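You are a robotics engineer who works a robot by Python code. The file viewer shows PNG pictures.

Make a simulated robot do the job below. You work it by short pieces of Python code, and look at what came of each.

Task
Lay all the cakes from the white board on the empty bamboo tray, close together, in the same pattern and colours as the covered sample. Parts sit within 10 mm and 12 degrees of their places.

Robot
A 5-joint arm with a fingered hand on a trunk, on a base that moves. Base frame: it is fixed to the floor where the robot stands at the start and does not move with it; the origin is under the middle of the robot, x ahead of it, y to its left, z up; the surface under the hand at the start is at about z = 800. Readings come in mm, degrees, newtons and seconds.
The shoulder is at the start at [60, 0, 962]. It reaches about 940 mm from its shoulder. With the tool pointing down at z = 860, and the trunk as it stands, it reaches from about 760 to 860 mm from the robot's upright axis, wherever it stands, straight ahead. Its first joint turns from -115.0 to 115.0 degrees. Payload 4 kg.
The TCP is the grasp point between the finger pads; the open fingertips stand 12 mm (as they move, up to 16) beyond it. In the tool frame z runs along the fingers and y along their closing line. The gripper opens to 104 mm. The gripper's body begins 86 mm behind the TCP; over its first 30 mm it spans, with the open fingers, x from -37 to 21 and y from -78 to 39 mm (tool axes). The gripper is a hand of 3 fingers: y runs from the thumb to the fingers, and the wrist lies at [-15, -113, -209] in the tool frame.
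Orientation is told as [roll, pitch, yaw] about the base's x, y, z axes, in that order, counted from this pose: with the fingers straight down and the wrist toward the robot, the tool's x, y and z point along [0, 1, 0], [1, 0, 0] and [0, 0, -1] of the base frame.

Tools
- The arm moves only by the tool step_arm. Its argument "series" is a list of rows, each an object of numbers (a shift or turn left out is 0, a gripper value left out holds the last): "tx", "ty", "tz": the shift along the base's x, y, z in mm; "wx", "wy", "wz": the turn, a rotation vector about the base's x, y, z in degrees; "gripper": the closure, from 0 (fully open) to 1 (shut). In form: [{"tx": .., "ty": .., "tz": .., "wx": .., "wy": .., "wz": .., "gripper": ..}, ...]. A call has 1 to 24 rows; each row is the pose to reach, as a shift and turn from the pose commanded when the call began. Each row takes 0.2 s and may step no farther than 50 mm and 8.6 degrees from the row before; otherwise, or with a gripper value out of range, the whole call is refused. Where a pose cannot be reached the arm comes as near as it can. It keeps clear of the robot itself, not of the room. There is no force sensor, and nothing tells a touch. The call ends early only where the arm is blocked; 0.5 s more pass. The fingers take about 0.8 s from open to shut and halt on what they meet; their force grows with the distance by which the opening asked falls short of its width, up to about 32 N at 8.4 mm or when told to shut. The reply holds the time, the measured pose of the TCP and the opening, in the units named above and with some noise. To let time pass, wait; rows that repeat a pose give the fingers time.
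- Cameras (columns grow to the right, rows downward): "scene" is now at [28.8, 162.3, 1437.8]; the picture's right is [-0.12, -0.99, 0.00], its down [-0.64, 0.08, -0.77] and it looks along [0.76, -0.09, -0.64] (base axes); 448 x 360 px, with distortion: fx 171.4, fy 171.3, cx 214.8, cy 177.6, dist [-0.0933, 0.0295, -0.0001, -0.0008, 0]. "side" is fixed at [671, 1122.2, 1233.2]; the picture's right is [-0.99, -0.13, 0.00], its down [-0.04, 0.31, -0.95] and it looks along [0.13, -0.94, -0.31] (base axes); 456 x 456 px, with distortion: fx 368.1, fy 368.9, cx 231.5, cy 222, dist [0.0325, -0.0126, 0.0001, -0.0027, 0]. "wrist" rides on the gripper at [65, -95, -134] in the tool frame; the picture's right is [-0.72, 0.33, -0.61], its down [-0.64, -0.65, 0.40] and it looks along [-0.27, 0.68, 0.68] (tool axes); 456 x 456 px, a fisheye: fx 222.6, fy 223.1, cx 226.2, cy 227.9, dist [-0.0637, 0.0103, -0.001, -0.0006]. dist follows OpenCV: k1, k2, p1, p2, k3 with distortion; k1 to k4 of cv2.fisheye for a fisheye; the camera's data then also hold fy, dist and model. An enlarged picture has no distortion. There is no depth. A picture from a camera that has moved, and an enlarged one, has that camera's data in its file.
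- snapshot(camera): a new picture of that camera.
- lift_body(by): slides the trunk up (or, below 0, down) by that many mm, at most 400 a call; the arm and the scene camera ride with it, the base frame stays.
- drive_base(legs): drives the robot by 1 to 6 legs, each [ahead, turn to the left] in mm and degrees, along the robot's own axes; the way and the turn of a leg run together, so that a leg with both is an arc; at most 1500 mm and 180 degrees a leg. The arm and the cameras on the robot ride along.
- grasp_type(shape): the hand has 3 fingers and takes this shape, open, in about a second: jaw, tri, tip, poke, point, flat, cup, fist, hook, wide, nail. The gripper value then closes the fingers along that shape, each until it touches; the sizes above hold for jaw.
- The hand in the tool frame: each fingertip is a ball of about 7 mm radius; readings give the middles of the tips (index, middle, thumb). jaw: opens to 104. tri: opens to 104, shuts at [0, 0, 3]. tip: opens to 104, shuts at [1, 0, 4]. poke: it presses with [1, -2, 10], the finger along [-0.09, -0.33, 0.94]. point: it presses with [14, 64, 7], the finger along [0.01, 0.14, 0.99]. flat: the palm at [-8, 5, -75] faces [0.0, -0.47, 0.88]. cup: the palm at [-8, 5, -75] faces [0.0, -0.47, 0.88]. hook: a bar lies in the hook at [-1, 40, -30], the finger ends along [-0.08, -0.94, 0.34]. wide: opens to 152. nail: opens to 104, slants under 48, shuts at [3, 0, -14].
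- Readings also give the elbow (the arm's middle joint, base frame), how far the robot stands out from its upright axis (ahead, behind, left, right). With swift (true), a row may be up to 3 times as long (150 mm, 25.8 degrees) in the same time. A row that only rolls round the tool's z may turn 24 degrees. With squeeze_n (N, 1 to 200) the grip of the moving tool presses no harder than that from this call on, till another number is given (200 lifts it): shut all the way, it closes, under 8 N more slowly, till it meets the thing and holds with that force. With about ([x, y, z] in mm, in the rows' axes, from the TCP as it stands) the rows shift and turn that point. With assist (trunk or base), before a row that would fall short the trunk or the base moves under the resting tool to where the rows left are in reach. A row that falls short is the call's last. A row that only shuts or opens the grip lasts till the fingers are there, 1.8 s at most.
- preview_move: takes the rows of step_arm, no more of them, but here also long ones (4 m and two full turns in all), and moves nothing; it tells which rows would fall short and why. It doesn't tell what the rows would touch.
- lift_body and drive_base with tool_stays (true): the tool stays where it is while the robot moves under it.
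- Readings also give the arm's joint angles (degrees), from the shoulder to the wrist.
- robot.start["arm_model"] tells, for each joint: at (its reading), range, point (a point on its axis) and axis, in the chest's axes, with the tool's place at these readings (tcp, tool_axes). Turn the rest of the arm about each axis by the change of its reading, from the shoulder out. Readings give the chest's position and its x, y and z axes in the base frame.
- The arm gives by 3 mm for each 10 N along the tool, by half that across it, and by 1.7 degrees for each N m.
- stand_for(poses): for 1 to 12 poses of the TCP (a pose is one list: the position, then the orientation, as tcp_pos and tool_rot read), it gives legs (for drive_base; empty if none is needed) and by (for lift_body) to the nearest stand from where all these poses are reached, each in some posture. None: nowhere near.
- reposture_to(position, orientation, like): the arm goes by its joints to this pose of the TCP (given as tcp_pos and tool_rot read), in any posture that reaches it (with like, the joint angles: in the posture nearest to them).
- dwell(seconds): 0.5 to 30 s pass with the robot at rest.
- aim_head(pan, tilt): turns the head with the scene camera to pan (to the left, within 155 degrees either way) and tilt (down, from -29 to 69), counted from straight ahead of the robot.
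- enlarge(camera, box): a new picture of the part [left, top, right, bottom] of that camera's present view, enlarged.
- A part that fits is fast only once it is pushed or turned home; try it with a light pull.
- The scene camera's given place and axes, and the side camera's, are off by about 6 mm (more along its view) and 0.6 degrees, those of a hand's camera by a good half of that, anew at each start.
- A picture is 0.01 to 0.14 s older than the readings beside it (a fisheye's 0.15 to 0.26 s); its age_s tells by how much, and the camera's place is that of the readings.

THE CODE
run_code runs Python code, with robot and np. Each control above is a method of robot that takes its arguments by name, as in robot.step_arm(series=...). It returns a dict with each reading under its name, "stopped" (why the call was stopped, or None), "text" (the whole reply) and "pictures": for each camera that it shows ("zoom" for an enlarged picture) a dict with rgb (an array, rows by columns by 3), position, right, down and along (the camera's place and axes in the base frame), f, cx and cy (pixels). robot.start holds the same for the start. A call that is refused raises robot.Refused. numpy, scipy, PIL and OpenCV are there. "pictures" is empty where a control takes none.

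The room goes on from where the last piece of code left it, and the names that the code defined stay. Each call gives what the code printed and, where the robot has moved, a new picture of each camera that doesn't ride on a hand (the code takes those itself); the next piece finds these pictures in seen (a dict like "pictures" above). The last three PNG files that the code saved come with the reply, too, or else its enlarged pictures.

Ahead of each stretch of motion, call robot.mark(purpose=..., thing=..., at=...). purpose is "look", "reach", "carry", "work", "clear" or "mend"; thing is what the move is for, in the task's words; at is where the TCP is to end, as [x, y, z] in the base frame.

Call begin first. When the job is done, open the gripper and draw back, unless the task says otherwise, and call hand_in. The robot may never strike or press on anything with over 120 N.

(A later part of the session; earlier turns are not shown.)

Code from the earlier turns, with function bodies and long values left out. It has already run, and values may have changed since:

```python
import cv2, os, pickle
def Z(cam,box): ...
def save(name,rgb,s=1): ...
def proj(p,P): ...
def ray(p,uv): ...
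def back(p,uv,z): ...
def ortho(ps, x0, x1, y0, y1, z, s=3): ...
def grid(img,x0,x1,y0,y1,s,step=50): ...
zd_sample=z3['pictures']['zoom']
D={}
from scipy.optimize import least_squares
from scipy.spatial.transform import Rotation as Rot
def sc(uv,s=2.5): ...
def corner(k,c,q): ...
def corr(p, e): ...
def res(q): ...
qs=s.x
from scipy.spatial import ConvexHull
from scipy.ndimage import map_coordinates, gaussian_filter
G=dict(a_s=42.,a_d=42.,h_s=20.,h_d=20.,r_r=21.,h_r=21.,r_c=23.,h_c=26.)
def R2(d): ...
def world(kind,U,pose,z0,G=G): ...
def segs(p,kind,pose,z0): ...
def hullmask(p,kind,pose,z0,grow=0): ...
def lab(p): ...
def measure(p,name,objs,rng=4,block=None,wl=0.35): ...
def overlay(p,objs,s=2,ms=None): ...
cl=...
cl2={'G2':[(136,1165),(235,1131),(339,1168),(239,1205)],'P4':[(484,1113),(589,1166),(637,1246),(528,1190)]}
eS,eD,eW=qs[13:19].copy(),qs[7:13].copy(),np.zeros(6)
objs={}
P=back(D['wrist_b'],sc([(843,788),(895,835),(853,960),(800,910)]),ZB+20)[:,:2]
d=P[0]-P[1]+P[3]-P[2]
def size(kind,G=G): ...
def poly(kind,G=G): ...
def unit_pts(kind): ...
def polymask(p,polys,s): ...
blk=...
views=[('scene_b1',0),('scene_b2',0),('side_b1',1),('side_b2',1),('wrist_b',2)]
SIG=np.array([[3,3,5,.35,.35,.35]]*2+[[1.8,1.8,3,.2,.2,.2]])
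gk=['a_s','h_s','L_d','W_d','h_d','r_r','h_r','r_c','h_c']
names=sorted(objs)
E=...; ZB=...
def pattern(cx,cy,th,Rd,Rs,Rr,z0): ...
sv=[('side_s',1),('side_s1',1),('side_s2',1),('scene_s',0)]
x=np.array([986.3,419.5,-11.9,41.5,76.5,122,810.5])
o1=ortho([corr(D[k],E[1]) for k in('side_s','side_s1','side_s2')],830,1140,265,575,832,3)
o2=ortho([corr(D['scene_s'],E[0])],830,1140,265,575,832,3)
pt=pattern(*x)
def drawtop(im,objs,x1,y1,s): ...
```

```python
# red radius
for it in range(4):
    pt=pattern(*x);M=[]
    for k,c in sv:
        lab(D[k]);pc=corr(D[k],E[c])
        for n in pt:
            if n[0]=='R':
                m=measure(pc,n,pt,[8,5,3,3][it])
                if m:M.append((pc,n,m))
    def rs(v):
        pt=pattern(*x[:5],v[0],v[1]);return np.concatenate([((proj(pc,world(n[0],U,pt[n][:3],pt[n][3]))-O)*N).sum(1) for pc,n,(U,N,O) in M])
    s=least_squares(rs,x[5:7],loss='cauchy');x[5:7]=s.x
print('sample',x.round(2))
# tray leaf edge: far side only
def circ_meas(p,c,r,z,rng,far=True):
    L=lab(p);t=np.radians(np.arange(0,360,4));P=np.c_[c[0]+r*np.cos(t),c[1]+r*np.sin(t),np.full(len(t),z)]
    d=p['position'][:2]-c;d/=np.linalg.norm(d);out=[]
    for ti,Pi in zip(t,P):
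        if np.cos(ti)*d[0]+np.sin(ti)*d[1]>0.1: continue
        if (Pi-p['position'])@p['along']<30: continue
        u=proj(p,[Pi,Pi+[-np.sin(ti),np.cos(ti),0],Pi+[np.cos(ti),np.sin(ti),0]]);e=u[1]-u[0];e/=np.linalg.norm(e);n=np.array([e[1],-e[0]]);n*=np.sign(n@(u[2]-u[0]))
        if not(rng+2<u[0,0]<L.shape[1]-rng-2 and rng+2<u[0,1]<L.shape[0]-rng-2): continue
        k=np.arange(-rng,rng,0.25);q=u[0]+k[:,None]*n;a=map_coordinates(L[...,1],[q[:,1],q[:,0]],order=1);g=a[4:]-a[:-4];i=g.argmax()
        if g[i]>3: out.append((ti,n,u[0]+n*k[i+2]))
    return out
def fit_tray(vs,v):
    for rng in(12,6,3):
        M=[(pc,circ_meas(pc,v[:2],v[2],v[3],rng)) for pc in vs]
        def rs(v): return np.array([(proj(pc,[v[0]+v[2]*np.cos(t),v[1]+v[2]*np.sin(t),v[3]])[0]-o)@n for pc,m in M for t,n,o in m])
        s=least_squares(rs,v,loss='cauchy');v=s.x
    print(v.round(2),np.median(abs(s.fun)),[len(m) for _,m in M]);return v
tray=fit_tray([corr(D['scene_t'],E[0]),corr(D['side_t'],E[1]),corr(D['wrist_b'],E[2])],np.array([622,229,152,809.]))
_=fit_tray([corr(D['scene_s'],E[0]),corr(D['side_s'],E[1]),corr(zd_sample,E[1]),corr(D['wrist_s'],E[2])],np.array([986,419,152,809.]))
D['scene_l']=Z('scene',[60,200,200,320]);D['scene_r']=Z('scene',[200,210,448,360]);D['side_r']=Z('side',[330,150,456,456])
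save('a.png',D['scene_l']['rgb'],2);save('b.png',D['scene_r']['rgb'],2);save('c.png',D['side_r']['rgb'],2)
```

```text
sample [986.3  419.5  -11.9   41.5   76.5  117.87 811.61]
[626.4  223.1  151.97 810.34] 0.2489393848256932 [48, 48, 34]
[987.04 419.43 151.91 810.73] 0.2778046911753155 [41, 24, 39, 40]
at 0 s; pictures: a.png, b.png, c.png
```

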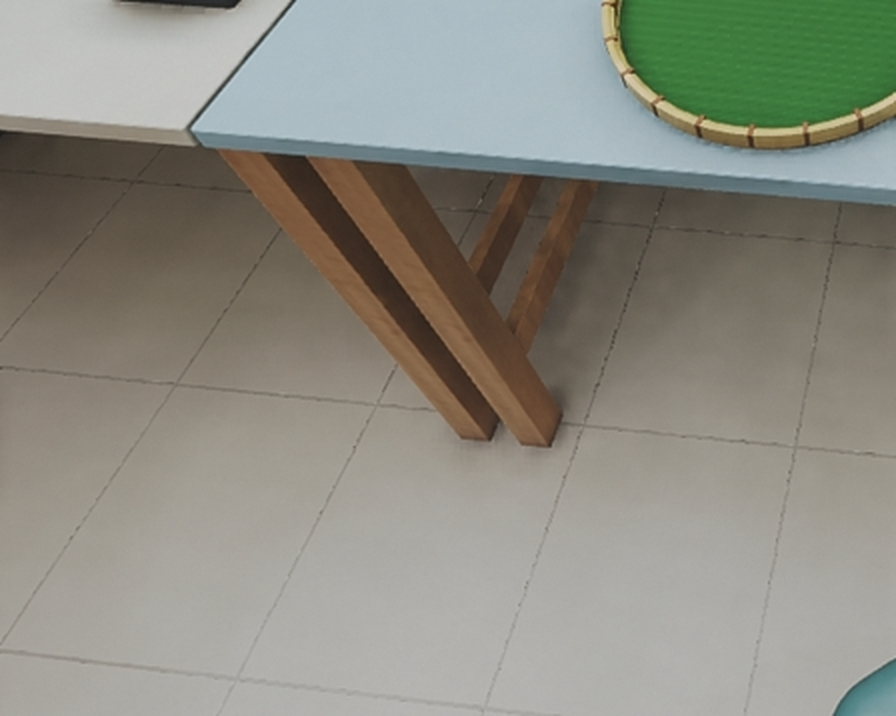

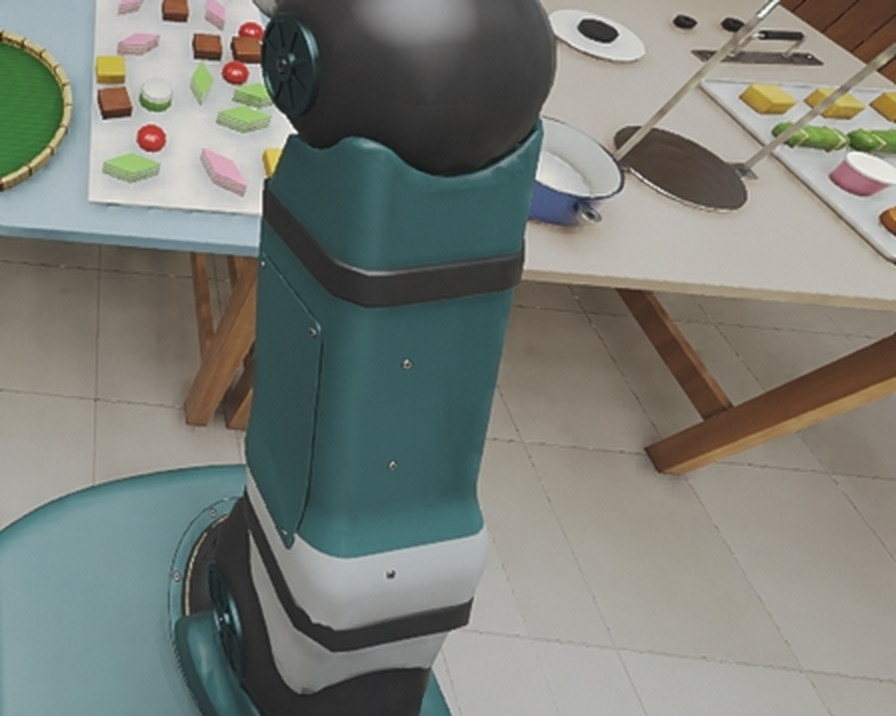

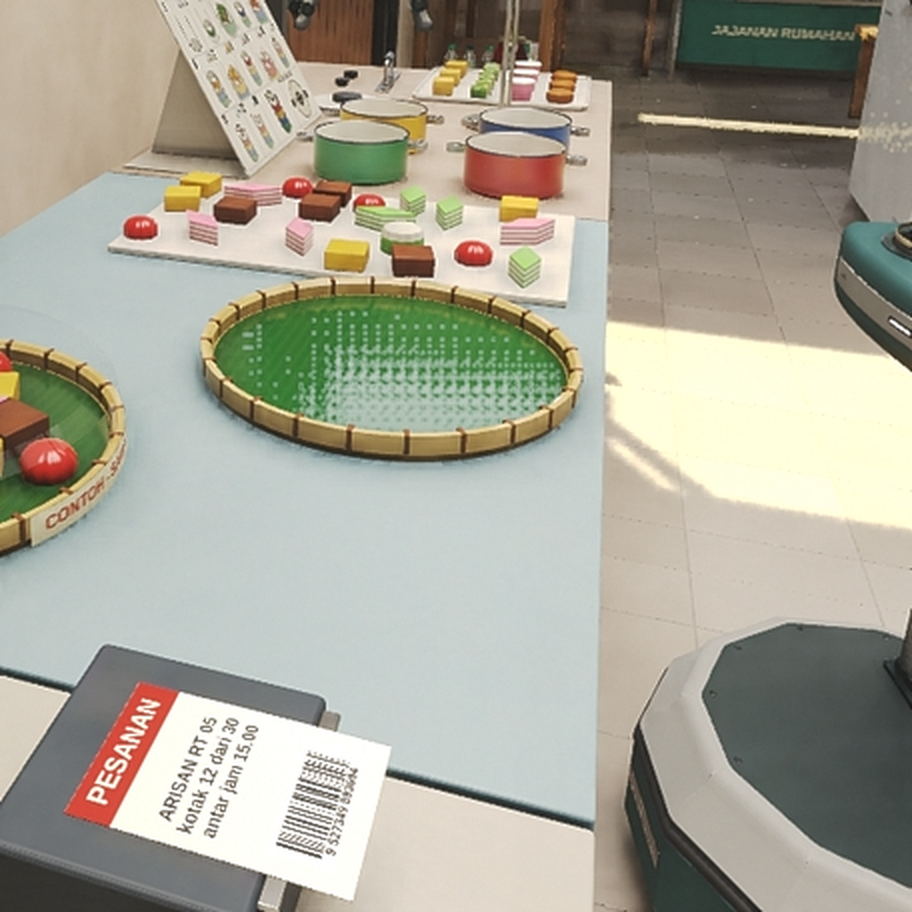

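```python
TH=-11.9
def tw(P): # world -> table (u toward wall, w to the left)
    return np.atleast_2d(P)[:,:2]@R2(TH)
def wt(P): return np.atleast_2d(P)@R2(TH).T
pl=corr(D['scene_l'],E[0]);pr=corr(D['scene_r'],E[0]);pd=corr(D['side_r'],E[1])
print('legs L',tw(back(pl,sc([(462,439),(490,440),(521,446),(551,447),(562,416)],2),0)).round(0))
print('legs R',tw(back(pr,sc([(185,425),(208,425),(226,428),(660,474),(682,475)],2),0)).round(0))
print('edge',tw(back(pl,sc([(193,132),(890,187)],2),800)).round(0),tw(back(pr,sc([(5,222),(255,242),(530,270),(890,297)],2),800)).round(0))
print('tray',tw(tray[:2]).round(1))
for n in names: print(n,tw(objs[n][:2])[0].round(1),round((objs[n][2]-TH+90)%180-90,1))
print('pots',tw(back(pd,sc([(515,197),(362,184),(243,178),(125,167)],2),800)).round(0))
AM=robot.start['arm_model']
R0=np.array([[0,1,0],[1,0,0],[0,0,-1.]]).T
def Rtool(rpy): return Rot.from_euler('xyz',rpy,degrees=True).as_matrix()@R0
def rpy_of(R): return Rot.from_matrix(R@R0.T).as_euler('xyz',degrees=True)
def rows_to(poses,P0,Rm0):
    out=[]
    for P,R in poses:
        w=Rot.from_matrix(R@Rm0.T).as_rotvec(degrees=True);d=np.array(P)-P0
        out.append(dict(tx=float(d[0]),ty=float(d[1]),tz=float(d[2]),wx=float(w[0]),wy=float(w[1]),wz=float(w[2])))
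    return out
P0=np.array(robot.start['tcp_pos']);Rm0=Rtool(robot.start['tool_rot'])
for X in(400,460,550,700,800,850):
    r=robot.preview_move(series=rows_to([([X,19,825],Rtool([0,0,0]))],P0,Rm0));print(X,r['text'])
print(r.keys())
```

```text
legs L [[433. 864.]
 [435. 824.]
 [431. 779.]
 [434. 737.]
 [473. 738.]]
legs R [[  432.   -91.]
 [  437.  -140.]
 [  435.  -178.]
 [  431. -1050.]
 [  434. -1094.]]
edge [[383. 791.]
 [385. 236.]] [[ 389.  255.]
 [ 389.  -49.]
 [ 382. -361.]
 [ 386. -748.]]
tray [[566.9 347.5]]
B1 [813.2  18.1] 88.0
B2 [719.2 -26. ] 88.5
B3 [717.3 -88.7] -88.0
B4 [581.3 122.6] -76.5
C1 [602.5  61.8] 11.9
G1 [634.1  -7.5] -5.0
G2 [467.6 100.3] -87.1
G3 [566.3 -58.8] 89.7
G4 [615.6 -89.2] -86.9
P1 [828.9  93. ] -41.7
P2 [714.9  84.5] -68.7
P3 [810.5 -49.7] 16.2
P4 [472.5 -17.1] 40.9
R1 [897.7 111.7] 11.9
R2 [ 767.  -104.9] 11.9
R3 [664.7 -63.2] 11.9
R4 [522.9  71.7] 11.9
Y1 [889.3  -4.8] -73.8
Y2 [888.5 -71.5] 83.9
Y3 [650.5 129.1] -86.1
Y4 [488.5 -97.5] -89.3
pots [[ 501. -230.]
 [ 706. -222.]
 [ 870. -195.]
 [1048. -192.]]
400 would fall short: row 1 (row 1: joint 3 at its end (1 is at the shoulder); short by 35.0 mm and 0.0 degrees; the last pose is in reach with the trunk moved by 250.0 mm; with assist the robot looks for a place from which the rows are in reach)
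fingertips at the last pose, as now bent (base frame): [[458.0, 24.0, 823.0], [459.0, 7.0, 822.0], [341.0, 18.0, 824.0]]
460 every row is in reach
fingertips at the last pose, as now bent (base frame): [[518.0, 24.0, 823.0], [519.0, 7.0, 822.0], [401.0, 18.0, 824.0]]
550 every row is in reach
fingertips at the last pose, as now bent (base frame): [[608.0, 24.0, 823.0], [609.0, 7.0, 822.0], [491.0, 18.0, 824.0]]
700 every row is in reach
fingertips at the last pose, as now bent (base frame): [[758.0, 24.0, 823.0], [759.0, 7.0, 822.0], [641.0, 18.0, 824.0]]
800 every row is in reach
fingertips at the last pose, as now bent (base frame): [[858.0, 24.0, 823.0], [859.0, 7.0, 822.0], [741.0, 18.0, 824.0]]
850 every row is in reach
fingertips at the last pose, as now bent (base frame): [[908.0, 24.0, 823.0], [909.0, 7.0, 822.0], [791.0, 18.0, 824.0]]
dict_keys(['stopped', 'text', 'every row is in reach', 'fingertips at the last pose, as now bent (base frame)', 'pictures'])
at 0 s; pictures: scene, side
```

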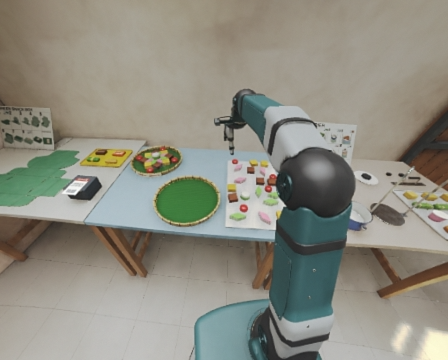

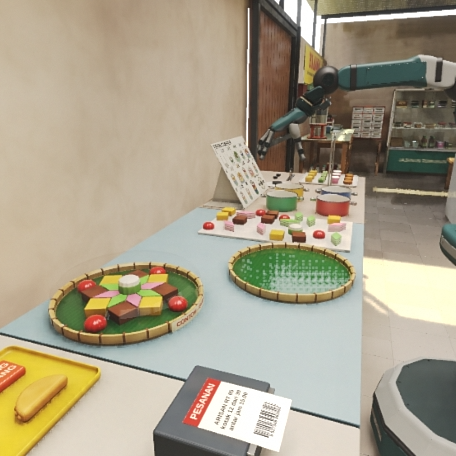

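```python
AX=np.array(AM['axis']);PT=np.array(AM['point']);AT=np.array(AM['at'])
Rt0=np.array(AM['tool_axes']).T
a_tool=Rt0.T@AX[6];w_tool=Rt0.T@(PT[5]-np.array(AM['tcp']))
print(a_tool,w_tool,np.linalg.norm(PT[3]-PT[1]),np.linalg.norm(PT[5]-PT[3]))
def fk(q):
    P=np.array(AM['tcp']);R=Rt0.copy()
    for i in (6,5,3,1,0):
        M=Rot.from_rotvec(AX[i]/np.linalg.norm(AX[i])*np.radians(q[i]-AT[i])).as_matrix();P=PT[i]+M@(P-PT[i]);R=M@R
    return P,R
ch=np.array(robot.start['chest position'])
for q in([0,40,0,80,0,30,40],[0,40,0,80,0,30,-40],[100,40,0,80,0,25,0],[110,20,0,120,0,5,0],[-100,40,0,80,0,25,0],[-100,20,0,120,0,5,0]):
    P,R=fk(q);r=robot.preview_move(series=rows_to([(P+ch,R)],P0,Rm0));print(q,(P+ch).round(),rpy_of(R).round(1),r['text'])
r=robot.preview_move(series=rows_to([([650,19,830],Rtool([0,0,4]))],P0,Rm0));print(r['text'])
r=robot.preview_move(series=rows_to([([650,19,830],Rtool([0,0,12]))],P0,Rm0));print(r['text'])
D['side_h']=Z('side',[250,85,330,165]);D['scene_h']=Z('scene',[205,100,270,160])
def marktips(p,r,s=2):
    im=cv2.resize(p['rgb'],None,fx=s,fy=s,interpolation=cv2.INTER_CUBIC)
    T=np.array(r['fingertips'])@Rtool(r['tool_rot']).T+r['tcp_pos']
    for t in T:
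        uv=(proj(p,t)[0]+.5)*s-.5;rad=np.linalg.norm((proj(p,t+7*np.cross(t-p['position'],p['down'])/np.linalg.norm(np.cross(t-p['position'],p['down'])))[0]+.5)*s-.5-uv)
        cv2.circle(im,tuple(np.round(uv*8).astype(int)),int(rad*8),(255,0,0),1,cv2.LINE_AA,shift=3)
    return im
save('a.png',marktips(corr(D['side_h'],E[1]),robot.start));save('b.png',marktips(corr(D['scene_h'],E[0]),robot.start))
D['wrist_h']=Z('wrist',[160,190,290,360]);save('c.png',marktips(corr(D['wrist_h'],E[2]),robot.start))
```

```text
[-7.9460000e-05  6.0181075e-01  7.9861548e-01] [ -15.16374 -113.4405  -209.15832] 341.4195366407728 356.5919096109725
[0, 40, 0, 80, 0, 30, 40] [735.  34. 841.] [ 19.2  12.4 -31.7] every row is in reach
fingertips at the last pose, as now bent (base frame): [[786.0, 9.0, 829.0], [777.0, -4.0, 822.0], [685.0, 64.0, 853.0]]
[0, 40, 0, 80, 0, 30, -40] [718. -11. 831.] [-19.2  12.4  31.7] every row is in reach
fingertips at the last pose, as now bent (base frame): [[762.0, 21.0, 815.0], [773.0, 8.0, 820.0], [668.0, -43.0, 844.0]]
[100, 40, 0, 80, 0, 25, 0] [ -44. -671.  841.] [   0.    2. -100.] would fall short: row 1 (row 1: the arm can't take that pose from this posture; short by 594.0 mm and 58.0 degrees; another posture of the arm reaches the last pose; with assist the robot looks for a place from which the rows are in reach)
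fingertips at the last pose, as now bent (base frame): [[-48.0, -730.0, 837.0], [-65.0, -728.0, 836.0], [-34.0, -614.0, 842.0]]
[110, 20, 0, 120, 0, 5, 0] [-102. -488.  808.] [  -0.    2. -110.] would fall short: row 1 (row 1: the arm can't take that pose from this posture; short by 906.0 mm and 105.0 degrees; another posture of the arm reaches the last pose; with assist the robot looks for a place from which the rows are in reach)
fingertips at the last pose, as now bent (base frame): [[-116.0, -546.0, 804.0], [-133.0, -541.0, 803.0], [-82.0, -434.0, 809.0]]
[-100, 40, 0, 80, 0, 25, 0] [-73. 666. 841.] [  0.   2. 100.] would fall short: row 1 (row 1: the arm can't take that pose from this posture; short by 871.0 mm and 89.0 degrees; another posture of the arm reaches the last pose; with assist the robot looks for a place from which the rows are in reach)
fingertips at the last pose, as now bent (base frame): [[-90.0, 720.0, 837.0], [-73.0, 724.0, 836.0], [-63.0, 606.0, 842.0]]
[-100, 20, 0, 120, 0, 5, 0] [-45. 503. 808.] [  0.   2. 100.] would fall short: row 1 (row 1: the arm can't take that pose from this posture; short by 831.0 mm and 94.0 degrees; another posture of the arm reaches the last pose; with assist the robot looks for a place from which the rows are in reach)
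fingertips at the last pose, as now bent (base frame): [[-61.0, 558.0, 804.0], [-44.0, 562.0, 803.0], [-35.0, 444.0, 809.0]]
would fall short: row 1 (row 1: the arm can't take that pose from this posture; short by 25.0 mm and 2.0 degrees; no clear posture reaches the last pose from here; it does with the tool turned by [-2.0, 30.0, 0.0] degrees about the base axes; with assist the robot looks for a place from which the rows are in reach)
fingertips at the last pose, as now bent (base frame): [[707.0, 28.0, 828.0], [709.0, 11.0, 827.0], [591.0, 14.0, 829.0]]
would fall short: row 1 (row 1: the arm can't take that pose from this posture; short by 172.0 mm and 10.0 degrees; no clear posture reaches the last pose from here; it does with the tool turned by [-8.0, -13.0, 0.0] degrees about the base axes; with assist the robot looks for a place from which the rows are in reach)
fingertips at the last pose, as now bent (base frame): [[705.0, 36.0, 828.0], [710.0, 19.0, 827.0], [592.0, 6.0, 829.0]]
at 0 s; pictures: scene, side, a.png, b.png, c.png
```

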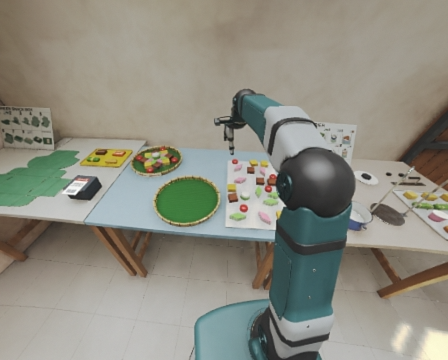

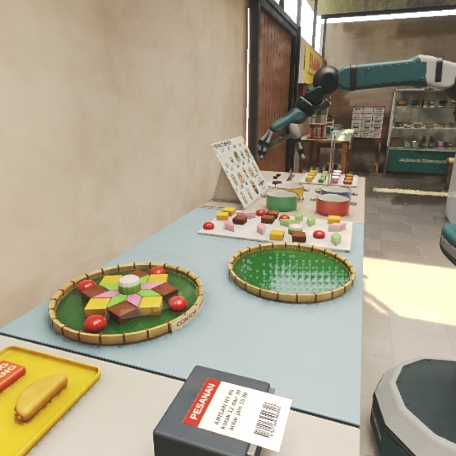

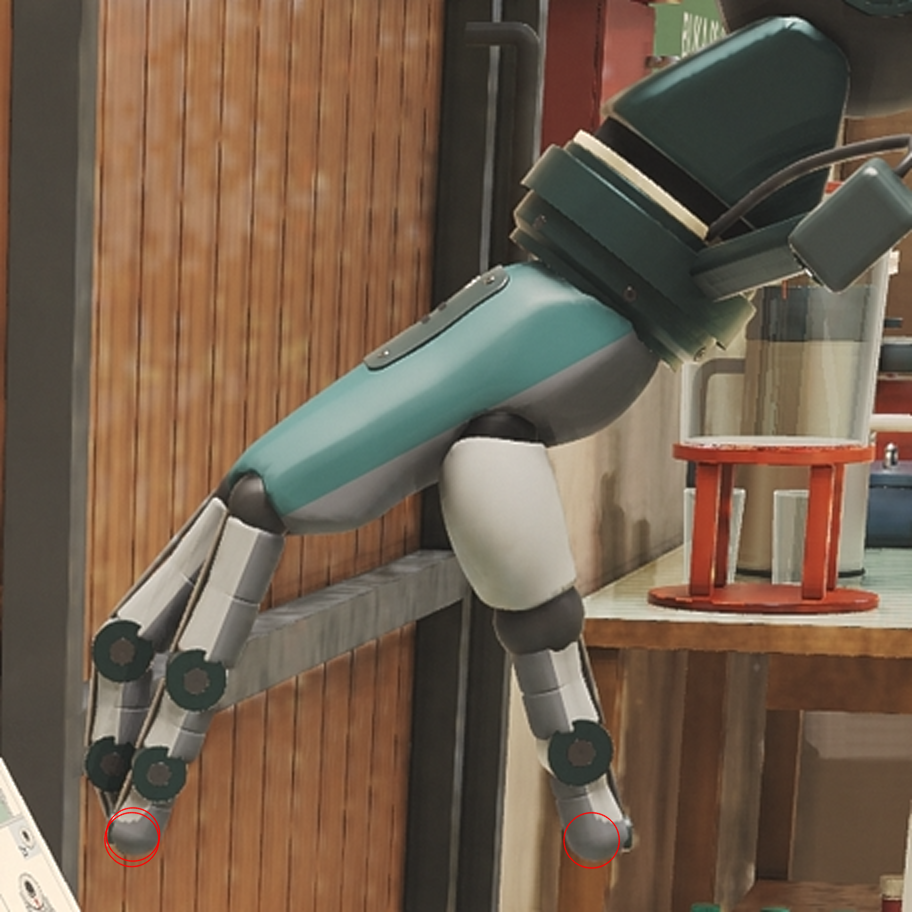

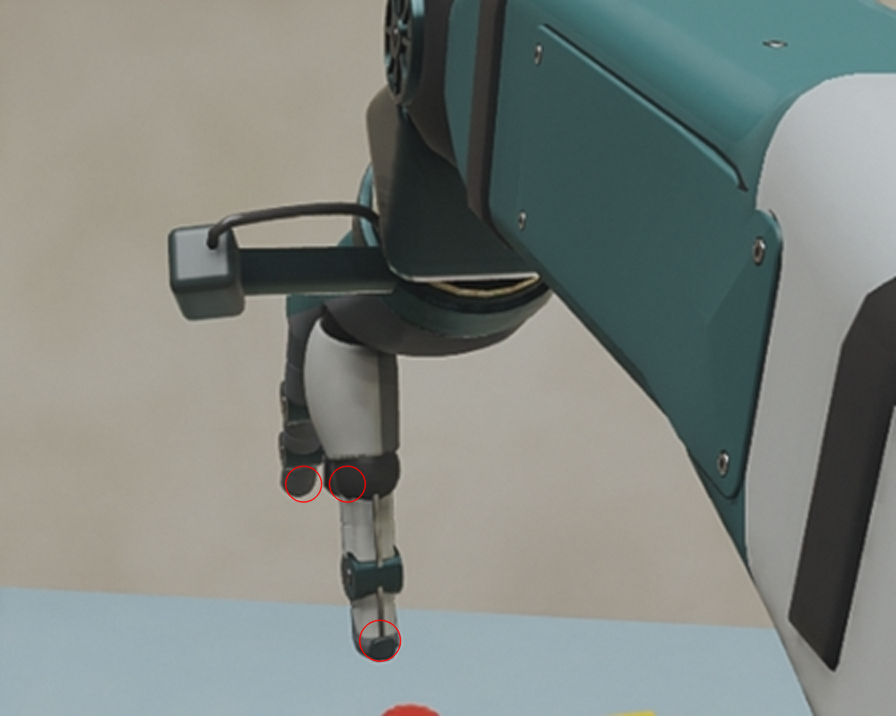

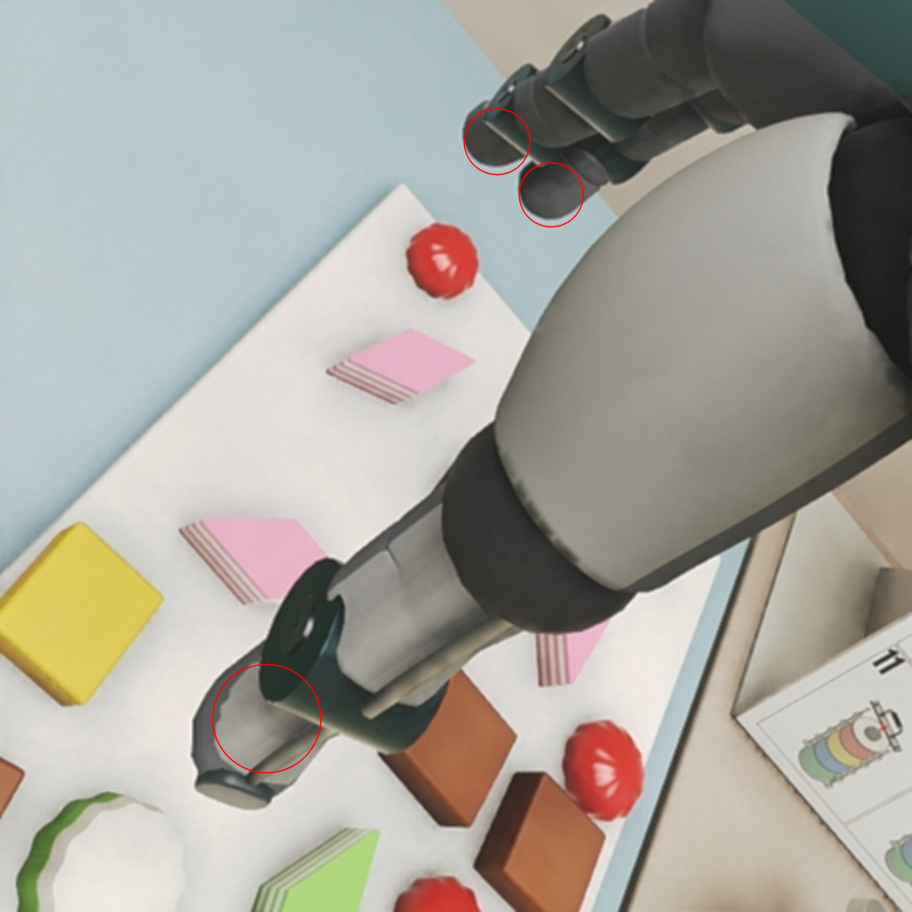

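```python
q0=np.array(AT)
for q1,qq in((111,[0,40,0,80,0,23,0]),(-111,[0,40,0,80,0,23,0]),(111,[0,15,0,125,0,3,0]),(-111,[0,15,0,125,0,3,0]),(111,[0,5,0,115,0,23,0]),(-111,[0,5,0,115,0,23,0])):
    qq=np.array(qq,float);ps=[]
    for t in np.linspace(0,1,5)[1:]:
        P,R=fk(q0+(qq-q0)*t);ps.append((P+ch,R))
    for t in np.linspace(0,1,21)[1:]:
        q=qq.copy();q[0]=q1*t;P,R=fk(q);ps.append((P+ch,R))
    r=robot.preview_move(series=rows_to(ps,P0,Rm0));print(q1,qq,ps[-1][0].round(),r['text'].split('\n')[0])
for zz in(200,250,300):
    print(zz,back(pd,sc([(628,790),(636,725),(668,660),(720,632),(775,619),(660,840),(720,900)],2),zz)[:,:2].round().tolist())
print(robot.stand_for(poses=[[869,-188,830,0,0,4]])['text'])
save('a.png',grid(ortho([pd],-100,500,-450,450,250,1),-100,500,-450,450,1,100))
```

```text
111 [ 0. 40.  0. 80.  0. 23.  0.] [-172. -646.  844.] every row is in reach
-111 [ 0. 40.  0. 80.  0. 23.  0.] [-201.  635.  845.] would fall short: row 23, 24 (row 23: the arm would meet the robot's body; short by 25.0 mm and 2.0 degrees; the last pose is in reach with the trunk moved by 150.0 mm; with assist the robot looks for a place from which the rows are in reach)
111 [  0.  15.   0. 125.   0.   3.   0.] [-104. -467.  824.] every row is in reach
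-111 [  0.  15.   0. 125.   0.   3.   0.] [-132.  456.  824.] would fall short: row 23, 24 (row 23: the arm would meet the robot's body; short by 7.0 mm and 1.0 degrees; the last pose is in reach with the trunk moved by 250.0 mm; with assist the robot looks for a place from which the rows are in reach)
111 [  0.   5.   0. 115.   0.  23.   0.] [-108. -478.  943.] every row is in reach
-111 [  0.   5.   0. 115.   0.  23.   0.] [-136.  467.  943.] would fall short: row 24 (row 24: the arm would meet the robot's body; short by 51.0 mm and 6.0 degrees; the last pose is in reach with the trunk moved by 350.0 mm; with assist the robot looks for a place from which the rows are in reach)
200 [[313.0, 52.0], [279.0, -54.0], [209.0, -182.0], [121.0, -251.0], [35.0, -290.0], [293.0, 119.0], [250.0, 188.0]]
250 [[330.0, 104.0], [298.0, 3.0], [231.0, -119.0], [148.0, -184.0], [66.0, -221.0], [312.0, 168.0], [271.0, 233.0]]
300 [[347.0, 156.0], [317.0, 60.0], [253.0, -56.0], [174.0, -118.0], [96.0, -153.0], [330.0, 216.0], [291.0, 278.0]]
legs: [[0.0, -71.6], [237.2, 0.0], [0.0, 56.6]]
by: 0.0
at 0 s; pictures: scene, side, a.png
```

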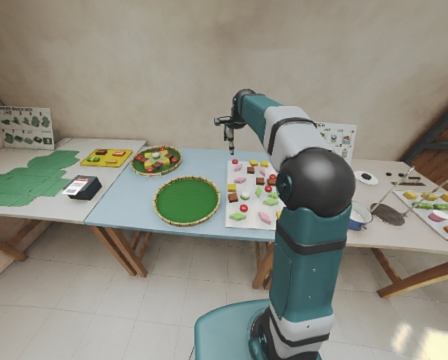

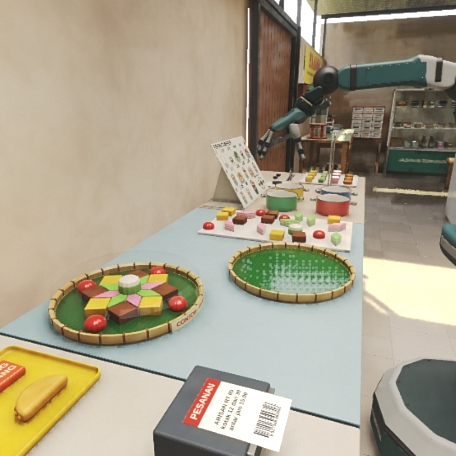

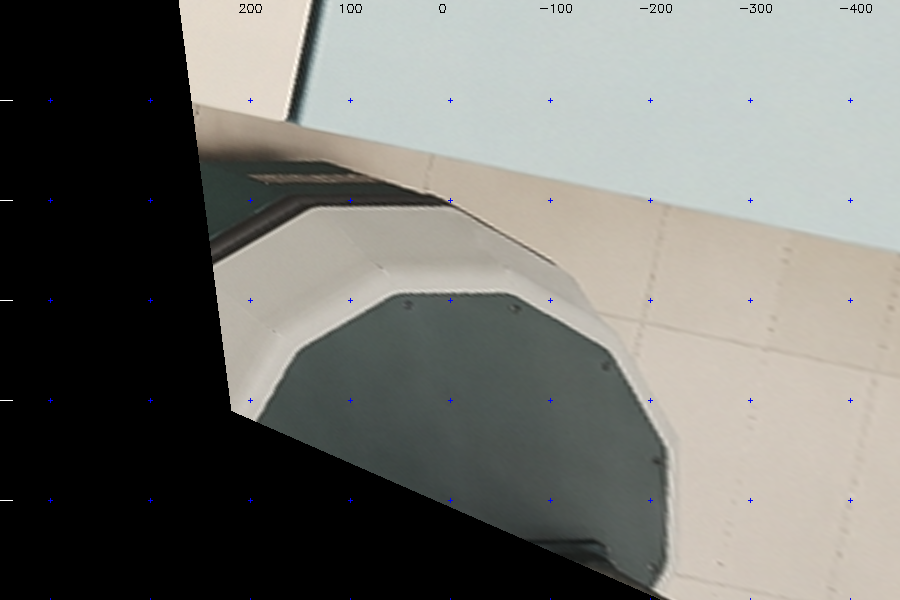

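```python
rr=[robot.snapshot(camera='wrist') for i in range(8)]
print(rr[0].keys())
for k in('tcp_pos','tool_rot','chest position','robot x, y, heading','joint angles','grip_width'):
    if k in rr[0]:
        A=np.array([r[k] for r in rr]);print(k,A.mean(0).round(2),A.std(0).round(2))
A=np.array([np.r_[r['pictures']['wrist']['position'],r['pictures']['wrist']['along']*57.3] for r in rr]);print(A.mean(0).round(2),A.std(0).round(2))
pv=[robot.preview_move(series=[dict(tx=0.0)]) for i in range(3)];print([p['text'] for p in pv])
from scipy.optimize import brentq
def wrap(a,m=360): return (a+m/2)%m-m/2
def mres(P,rpy,S):
    R=Rtool(rpy);W=P+R@w_tool;a=R@a_tool
    return wrap(np.degrees(np.arctan2(a[1],a[0])-np.arctan2(W[1]-S[1],W[0]-S[0])))
def solve_tau(P,c,rho,S): return brentq(lambda t:mres(P,[t,rho,c],S),-65,65)
def solve_c(P,tau,rho,S):
    c0=np.degrees(np.arctan2(P[1]-S[1],P[0]-S[0]));return brentq(lambda c:mres(P,[tau,rho,c],S),c0-80,c0+80)
def arm(P,rpy,S):
    R=Rtool(rpy);W=P+R@w_tool;d=W-S;return np.degrees(np.arctan2(d[1],d[0])),np.linalg.norm(d)
def dpoly(q,P):
    a=P;b=np.roll(P,-1,0);e=b-a;t=np.clip(((q-a)*e).sum(1)/(e*e).sum(1),0,1);d=np.linalg.norm(a+e*t[:,None]-q,axis=1).min()
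    ins=np.all(e[:,0]*(q-a)[:,1]-e[:,1]*(q-a)[:,0]>0);return -d if ins else d
def opoly(n,o): return poly(n[0])@R2(o[2]).T+o[:2]
def clearance(n,c,t0,width,objs,extra=10):
    o=objs[n];ey=R2(c)@[1,0];ex=R2(c)@[0,1];h=(width+extra)/2+7;out={}
    for nm,xx,ys in(('idx',6,[h,h+6]),('mid',-11,[h,h+10]),('th',0,[-h,-h-5])):
        best=(99,'')
        for m,om in objs.items():
            if m==n: continue
            for y in ys: best=min(best,(round(dpoly(o[:2]+ex*(t0+xx)+ey*y,opoly(m,om))-7,1),m))
        out[nm]=(float(best[0]),best[1])
    return out
rem=dict(objs)
for n,c,t0,w in(('G2',-19.6,-2.5,30),('P4',-26.6,2.5,30),('P2',-1.2,-2.5,30),('G1',62.5,-2.5,30),('P3',-51.3,2.5,30),('P1',25.8,-2.5,30),('G3',22.2,2.5,30),('G4',-19.4,-2.5,30),
   ('Y3',3.9,2.5,42),('B4',13.5,2.5,42),('Y4',.7,2.5,42),('B2',-1.5,2.5,42),('B3',2,2.5,42),('B1',-2,2.5,42),('Y1',16.2,2.5,42),('Y2',-6.1,2.5,42)):
    print(n,c,clearance(n,c+TH,t0,w,rem));rem.pop(n)
```

```text
dict_keys(['stopped', 'text', 'taken', 'pictures'])
[ 564.1    83.5  1209.4    39.23  -15.16  -38.92] [0. 0. 0. 0. 0. 0.]
['every row is in reach\nfingertips at the last pose, as now bent (base frame): [[718.0, 26.0, 1073.0], [719.0, 9.0, 1072.0], [601.0, 19.0, 1074.0]]', 'every row is in reach\nfingertips at the last pose, as now bent (base frame): [[718.0, 26.0, 1073.0], [719.0, 9.0, 1072.0], [601.0, 19.0, 1074.0]]', 'every row is in reach\nfingertips at the last pose, as now bent (base frame): [[718.0, 26.0, 1073.0], [719.0, 9.0, 1072.0], [601.0, 19.0, 1074.0]]']
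G2 -19.6 {'idx': (3.8, 'R4'), 'mid': (-2.0, 'R4'), 'th': (61.6, 'R4')}
P4 -26.6 {'idx': (44.9, 'Y4'), 'mid': (28.0, 'Y4'), 'th': (69.0, 'Y4')}
P2 -1.2 {'idx': (53.9, 'P1'), 'mid': (44.2, 'B1'), 'th': (21.6, 'Y3')}
G1 62.5 {'idx': (26.9, 'C1'), 'mid': (35.6, 'B2'), 'th': (9.8, 'G4')}
P3 -51.3 {'idx': (22.6, 'Y2'), 'mid': (31.8, 'Y2'), 'th': (14.0, 'B1')}
P1 25.8 {'idx': (13.3, 'R1'), 'mid': (5.6, 'R1'), 'th': (30.1, 'B1')}
G3 22.2 {'idx': (17.0, 'G4'), 'mid': (1.9, 'G4'), 'th': (20.5, 'Y4')}
G4 -19.4 {'idx': (10.3, 'R3'), 'mid': (26.9, 'R3'), 'th': (50.4, 'R3')}
Y3 3.9 {'idx': (74.7, 'B4'), 'mid': (70.4, 'C1'), 'th': (3.7, 'B4')}
B4 13.5 {'idx': (45.9, 'C1'), 'mid': (30.3, 'C1'), 'th': (21.8, 'R4')}
Y4 0.7 {'idx': (99.0, ''), 'mid': (99.0, ''), 'th': (99.0, '')}
B2 -1.5 {'idx': (29.9, 'B1'), 'mid': (27.7, 'B3'), 'th': (16.6, 'R3')}
B3 2 {'idx': (0.9, 'R2'), 'mid': (-16.1, 'R2'), 'th': (0.9, 'R3')}
B1 -2 {'idx': (12.0, 'Y1'), 'mid': (0.4, 'Y1'), 'th': (76.8, 'Y1')}
Y1 16.2 {'idx': (58.7, 'Y2'), 'mid': (43.4, 'Y2'), 'th': (31.9, 'Y2')}
Y2 -6.1 {'idx': (99.0, ''), 'mid': (99.0, ''), 'th': (65.6, 'R2')}
at 0 s; pictures: scene, side
```

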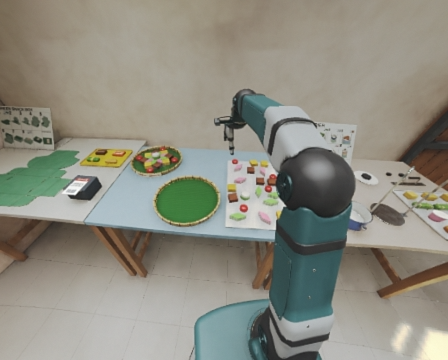

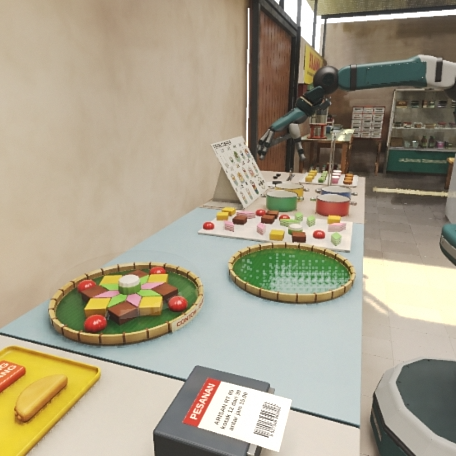

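```python
last=robot.start
ZT=810.6
TC=tray[:2].copy()
goal=pattern(TC[0],TC[1],TH,43.0,78.0,118.5,ZT)
LOG=[]
def upd(r):
    global last
    if 'tcp_pos' in r: last=r;LOG.append({k:v for k,v in r.items() if k!='pictures'})
    if r.get('stopped'): print('STOPPED',r['stopped'])
    return r
def shoulder(r=None):
    r=r or last;c=np.array(r['chest position']);b=np.array(r['robot x, y, heading']);c=c.copy();c[:2]=(c[:2]+b[:2])/2
    return c+np.array(r['chest axes'][0])*60
def base_t(r=None):
    r=r or last;b=np.array(r['robot x, y, heading']);c=np.array(r['chest position']);ax=r['chest axes'][0]
    return np.r_[tw((b[:2]+c[:2])/2)[0],np.degrees(np.arctan2(ax[1],ax[0]))-TH]
def show(r=None):
    r=r or last
    print('t',r['clock'],'tcp',r['tcp_pos'],r['tool_rot'],'w',r['grip_width'],'tips',r['fingertips'],'q',r['joint angles'],'base_t',base_t(r).round(1),'chest z',r['chest position'][2])
def cmd_pose():
    pv=robot.preview_move(series=[dict(tx=0.0)]);T=np.array(pv['fingertips at the last pose, as now bent (base frame)'])
    R=Rtool(last['tool_rot']);return (T-np.array(last['fingertips'])@R.T).mean(0),R
def gval(w): return float(np.clip(1-w/104.,0,1))
def path(P0,rpy0,wps,S,vmax=42,wmax=7,blend=25,ease=True):
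    # wps: list of (P,tau,rho); polar about the shoulder, corners rounded, yaw solved for each row
    def pol(P,t,r): d=np.array(P[:2])-S[:2];return np.array([np.arctan2(d[1],d[0]),np.hypot(*d),P[2],t,r])
    K=[pol(P0,rpy0[0],rpy0[1])]+[pol(*w) for w in wps];Q=[K[0]]
    def ln(a,b): return max(np.sqrt(((b[0]-a[0])*(a[1]+b[1])/2)**2+(b[1]-a[1])**2+(b[2]-a[2])**2),vmax/wmax*np.sqrt(np.degrees(b[0]-a[0])**2+(1.7*(b[3]-a[3]))**2+(b[4]-a[4])**2))
    for i in range(1,len(K)):
        if i<len(K)-1:
            fa=min(0.5,blend/max(ln(K[i-1],K[i]),1e-6));fb=min(0.5,blend*2/max(ln(K[i],K[i+1]),1e-6))
            if ln(K[i-1],K[i])>ln(K[i],K[i+1]): fa=min(0.5,blend*2/max(ln(K[i-1],K[i]),1e-6));fb=min(0.5,blend/max(ln(K[i],K[i+1]),1e-6))
            A=K[i]+(K[i-1]-K[i])*fa;B=K[i]+(K[i+1]-K[i])*fb
            Q+=list(Q[-1]+(A-Q[-1])*np.linspace(0,1,20)[1:,None])
            Q+=[(1-t)**2*A+2*t*(1-t)*K[i]+t*t*B for t in np.linspace(0,1,12)[1:]]
        else: Q+=list(Q[-1]+(K[i]-Q[-1])*np.linspace(0,1,20)[1:,None])
    Q=np.array(Q)
    def pose(q):
        P=np.array([S[0]+q[1]*np.cos(q[0]),S[1]+q[1]*np.sin(q[0]),q[2]]);return P,Rtool([q[3],q[4],solve_c(P,q[3],q[4],S)])
    ps=[pose(q) for q in Q]
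    ds=[max(np.linalg.norm(b[0]-a[0])/vmax,Rot.from_matrix(b[1]@a[1].T).magnitude()*57.3/wmax)+1e-9 for a,b in zip(ps,ps[1:])]
    s=np.r_[0,np.cumsum(ds)];T=s[-1]
    n=1
    while True:
        v=np.minimum(1,np.minimum((np.arange(n)+1)/2.0,(n-np.arange(n))/2.5)) if ease else np.ones(n)
        if v.sum()>=T: break
        n+=1
    ss=np.cumsum(v)/v.sum()*T
    return [pose(np.array([np.interp(x,s,Q[:,j]) for j in range(5)])) for x in ss]
def run(poses,grips=None,start=None,**kw):
    P0,Rm=start if start is not None else cmd_pose()
    grips=grips if grips is not None else [None]*len(poses)
    i=0
    while i<len(poses):
        rows=rows_to(poses[i:i+24],P0,Rm)
        for r,g in zip(rows,grips[i:i+24]):
            if g is not None: r['gripper']=float(g)
        pv=robot.preview_move(series=rows)
        if 'every row is in reach' not in pv['text']: raise RuntimeError(pv['text'])
        r=upd(robot.step_arm(series=rows,**kw))
        if r.get('stopped'): raise RuntimeError(r['text'])
        P0,Rm=poses[min(i+24,len(poses))-1];i+=24
    return r
def drive(legs):
    r=upd(robot.drive_base(legs=[[float(a),float(b)] for a,b in legs]));print('drove',np.round(legs,1).tolist(),'->',base_t().round(1),'t',r['clock'])
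    if r.get('stopped'): raise RuntimeError(r['text'])
    return r
def after(b,legs):
    b=np.array(b,float)
    for L,th in legs:
        b[:2]+=L*np.sinc(th/360)*(R2(b[2]+th/2)@[1,0]);b[2]+=th
    return b
def sh_of(b): return np.r_[wt(b[:2]+R2(b[2])@[60,0])[0],last['chest position'][2]]
def W3(o,h): return np.array([o[0],o[1],o[3]+h])
b=after(base_t(),[[0,63],[300,0]]);S=sh_of(b);P=W3(objs['G2'],22);c=objs['G2'][2]-180+67.5
t=solve_tau(P,c,0,S);print(b,c,t,arm(P,[t,0,c],S),b[2]+TH-arm(P,[t,0,c],S)[0])
robot.mark(purpose='reach',thing='green diamond cake on the white board',at=P.round().tolist())
drive([[0,63],[300,0]]);show()
print(cmd_pose()[0]-last['tcp_pos'])
```

```text
[ 77.32730457 289.67252771  74.9       ] -31.478810485198736 -11.068310687382121 (np.float64(-45.77844458667737), np.float64(341.98985303382517)) 108.77844458667738
drove [[0, 63], [300, 0]] -> [ 77.9 292.2  74.9] t 5.1
t 5.1 tcp [420.7, 868.0, 1075.9] [0.3, 0.0, 63.2] w 103.8 tips [[6.5, 58.3, 3.3], [-11.0, 58.8, 4.5], [0.2, -59.5, 1.9]] q [-0.4, 16.1, 0.0, 78.7, 0.0, 48.2, 0.3] base_t [ 77.9 292.2  74.9] chest z 961.3
[-0.28775978 -0.49903195  0.34079389]
at 5 s; pictures: scene, side
```

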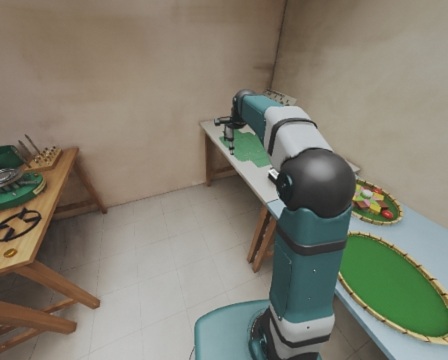

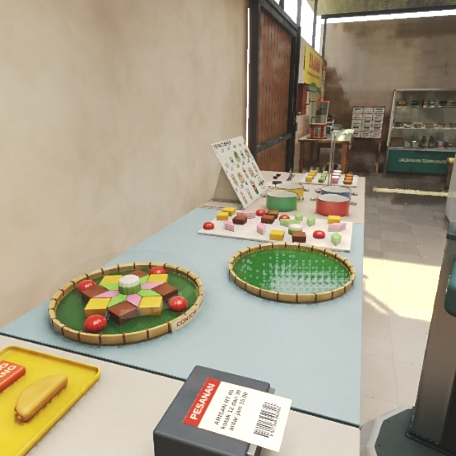

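```python
def grasp_pose(o,c,t0,hc,S,zb=8.5,rho=0):
    # TCP pose so that the thumb's ball is t0 beside the cake's middle and hc above its floor
    Gp=np.r_[o[:2]+R2(c)@[0,t0],o[3]+hc];P=Gp.copy()
    for i in range(3):
        t=solve_tau(P,c,rho,S);P=Gp-Rtool([t,rho,c])@[0,0,zb]
    return P,[solve_tau(P,c,rho,S),rho,c]
def move(wps,g=None,gspan=(0,1),**kw):
    S=shoulder();st=cmd_pose();ps=path(st[0],rpy_of(st[1]),wps,S,**{k:kw.pop(k) for k in('vmax','wmax','blend') if k in kw})
    gs=None
    if g is not None:
        g0=gcur[0];f=np.clip(((np.arange(len(ps))+1)/len(ps)-gspan[0])/(gspan[1]-gspan[0]),0,1);gs=[None if x==0 else g0+(g-g0)*x for x in f];gcur[0]=g
    return run(ps,gs,st,**kw)
gcur=[0.]
S=shoulder();c=objs['G2'][2]-180+67.5
P,rpy=grasp_pose(objs['G2'],c,-2.5,13,S);print(P,rpy)
move([(P+[0,0,45],rpy[0],0)],g=gval(41),gspan=(0.4,0.9));show()
upd(robot.aim_head(pan=-88,tilt=45));show()
def wzoom(Pc,half=60):
    w=robot.snapshot(camera='wrist')['pictures']['wrist'];uv=proj(w,Pc)[0]
    box=[int(max(0,uv[0]-half)),int(max(0,uv[1]-half)),int(min(456,uv[0]+half)),int(min(456,uv[1]+half))]
    return w,Z('wrist',box)
def szoom(Pc,half=38,cam='side'):
    w=robot.snapshot(camera=cam)['pictures'][cam];uv=proj(w,Pc)[0];H,Wd=w['rgb'].shape[:2]
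    return Z(cam,[int(max(0,uv[0]-half)),int(max(0,uv[1]-half)),int(min(Wd,uv[0]+half)),int(min(H,uv[1]+half))])
w,wz=wzoom(W3(objs['G2'],15),80)
save('a.png',np.hstack([overlay(corr(w,E[2]),objs),overlay(corr(wz,E[2]),objs)]))
sz=szoom(np.array(last['tcp_pos'])+[0,0,10]);save('b.png',marktips(corr(sz,E[1]),last))
```

```text
[477.78339813   1.04953754 832.97443525] [-11.371513535345006, 0, np.float64(-31.478810485198736)]
t 11.5 tcp [478.0, 4.7, 877.4] [-11.5, 0.0, -31.3] w 40.0 tips [[5.2, 26.7, 3.7], [-10.9, 27.1, 4.6], [-0.3, -28.3, 3.2]] q [109.2, 1.5, 0.0, 131.4, 0.0, 8.6, -18.7] base_t [ 77.8 292.   74.9] chest z 961.3
t 13.4 tcp [477.1, 2.9, 876.7] [-11.6, 0.0, -31.3] w 40.0 tips [[5.2, 26.7, 3.7], [-10.9, 27.1, 4.6], [-0.3, -28.3, 3.2]] q [109.2, 1.5, 0.0, 131.4, 0.0, 8.7, -18.8] base_t [ 77.8 292.   74.9] chest z 961.3
at 13 s; pictures: scene, side, a.png, b.png
```

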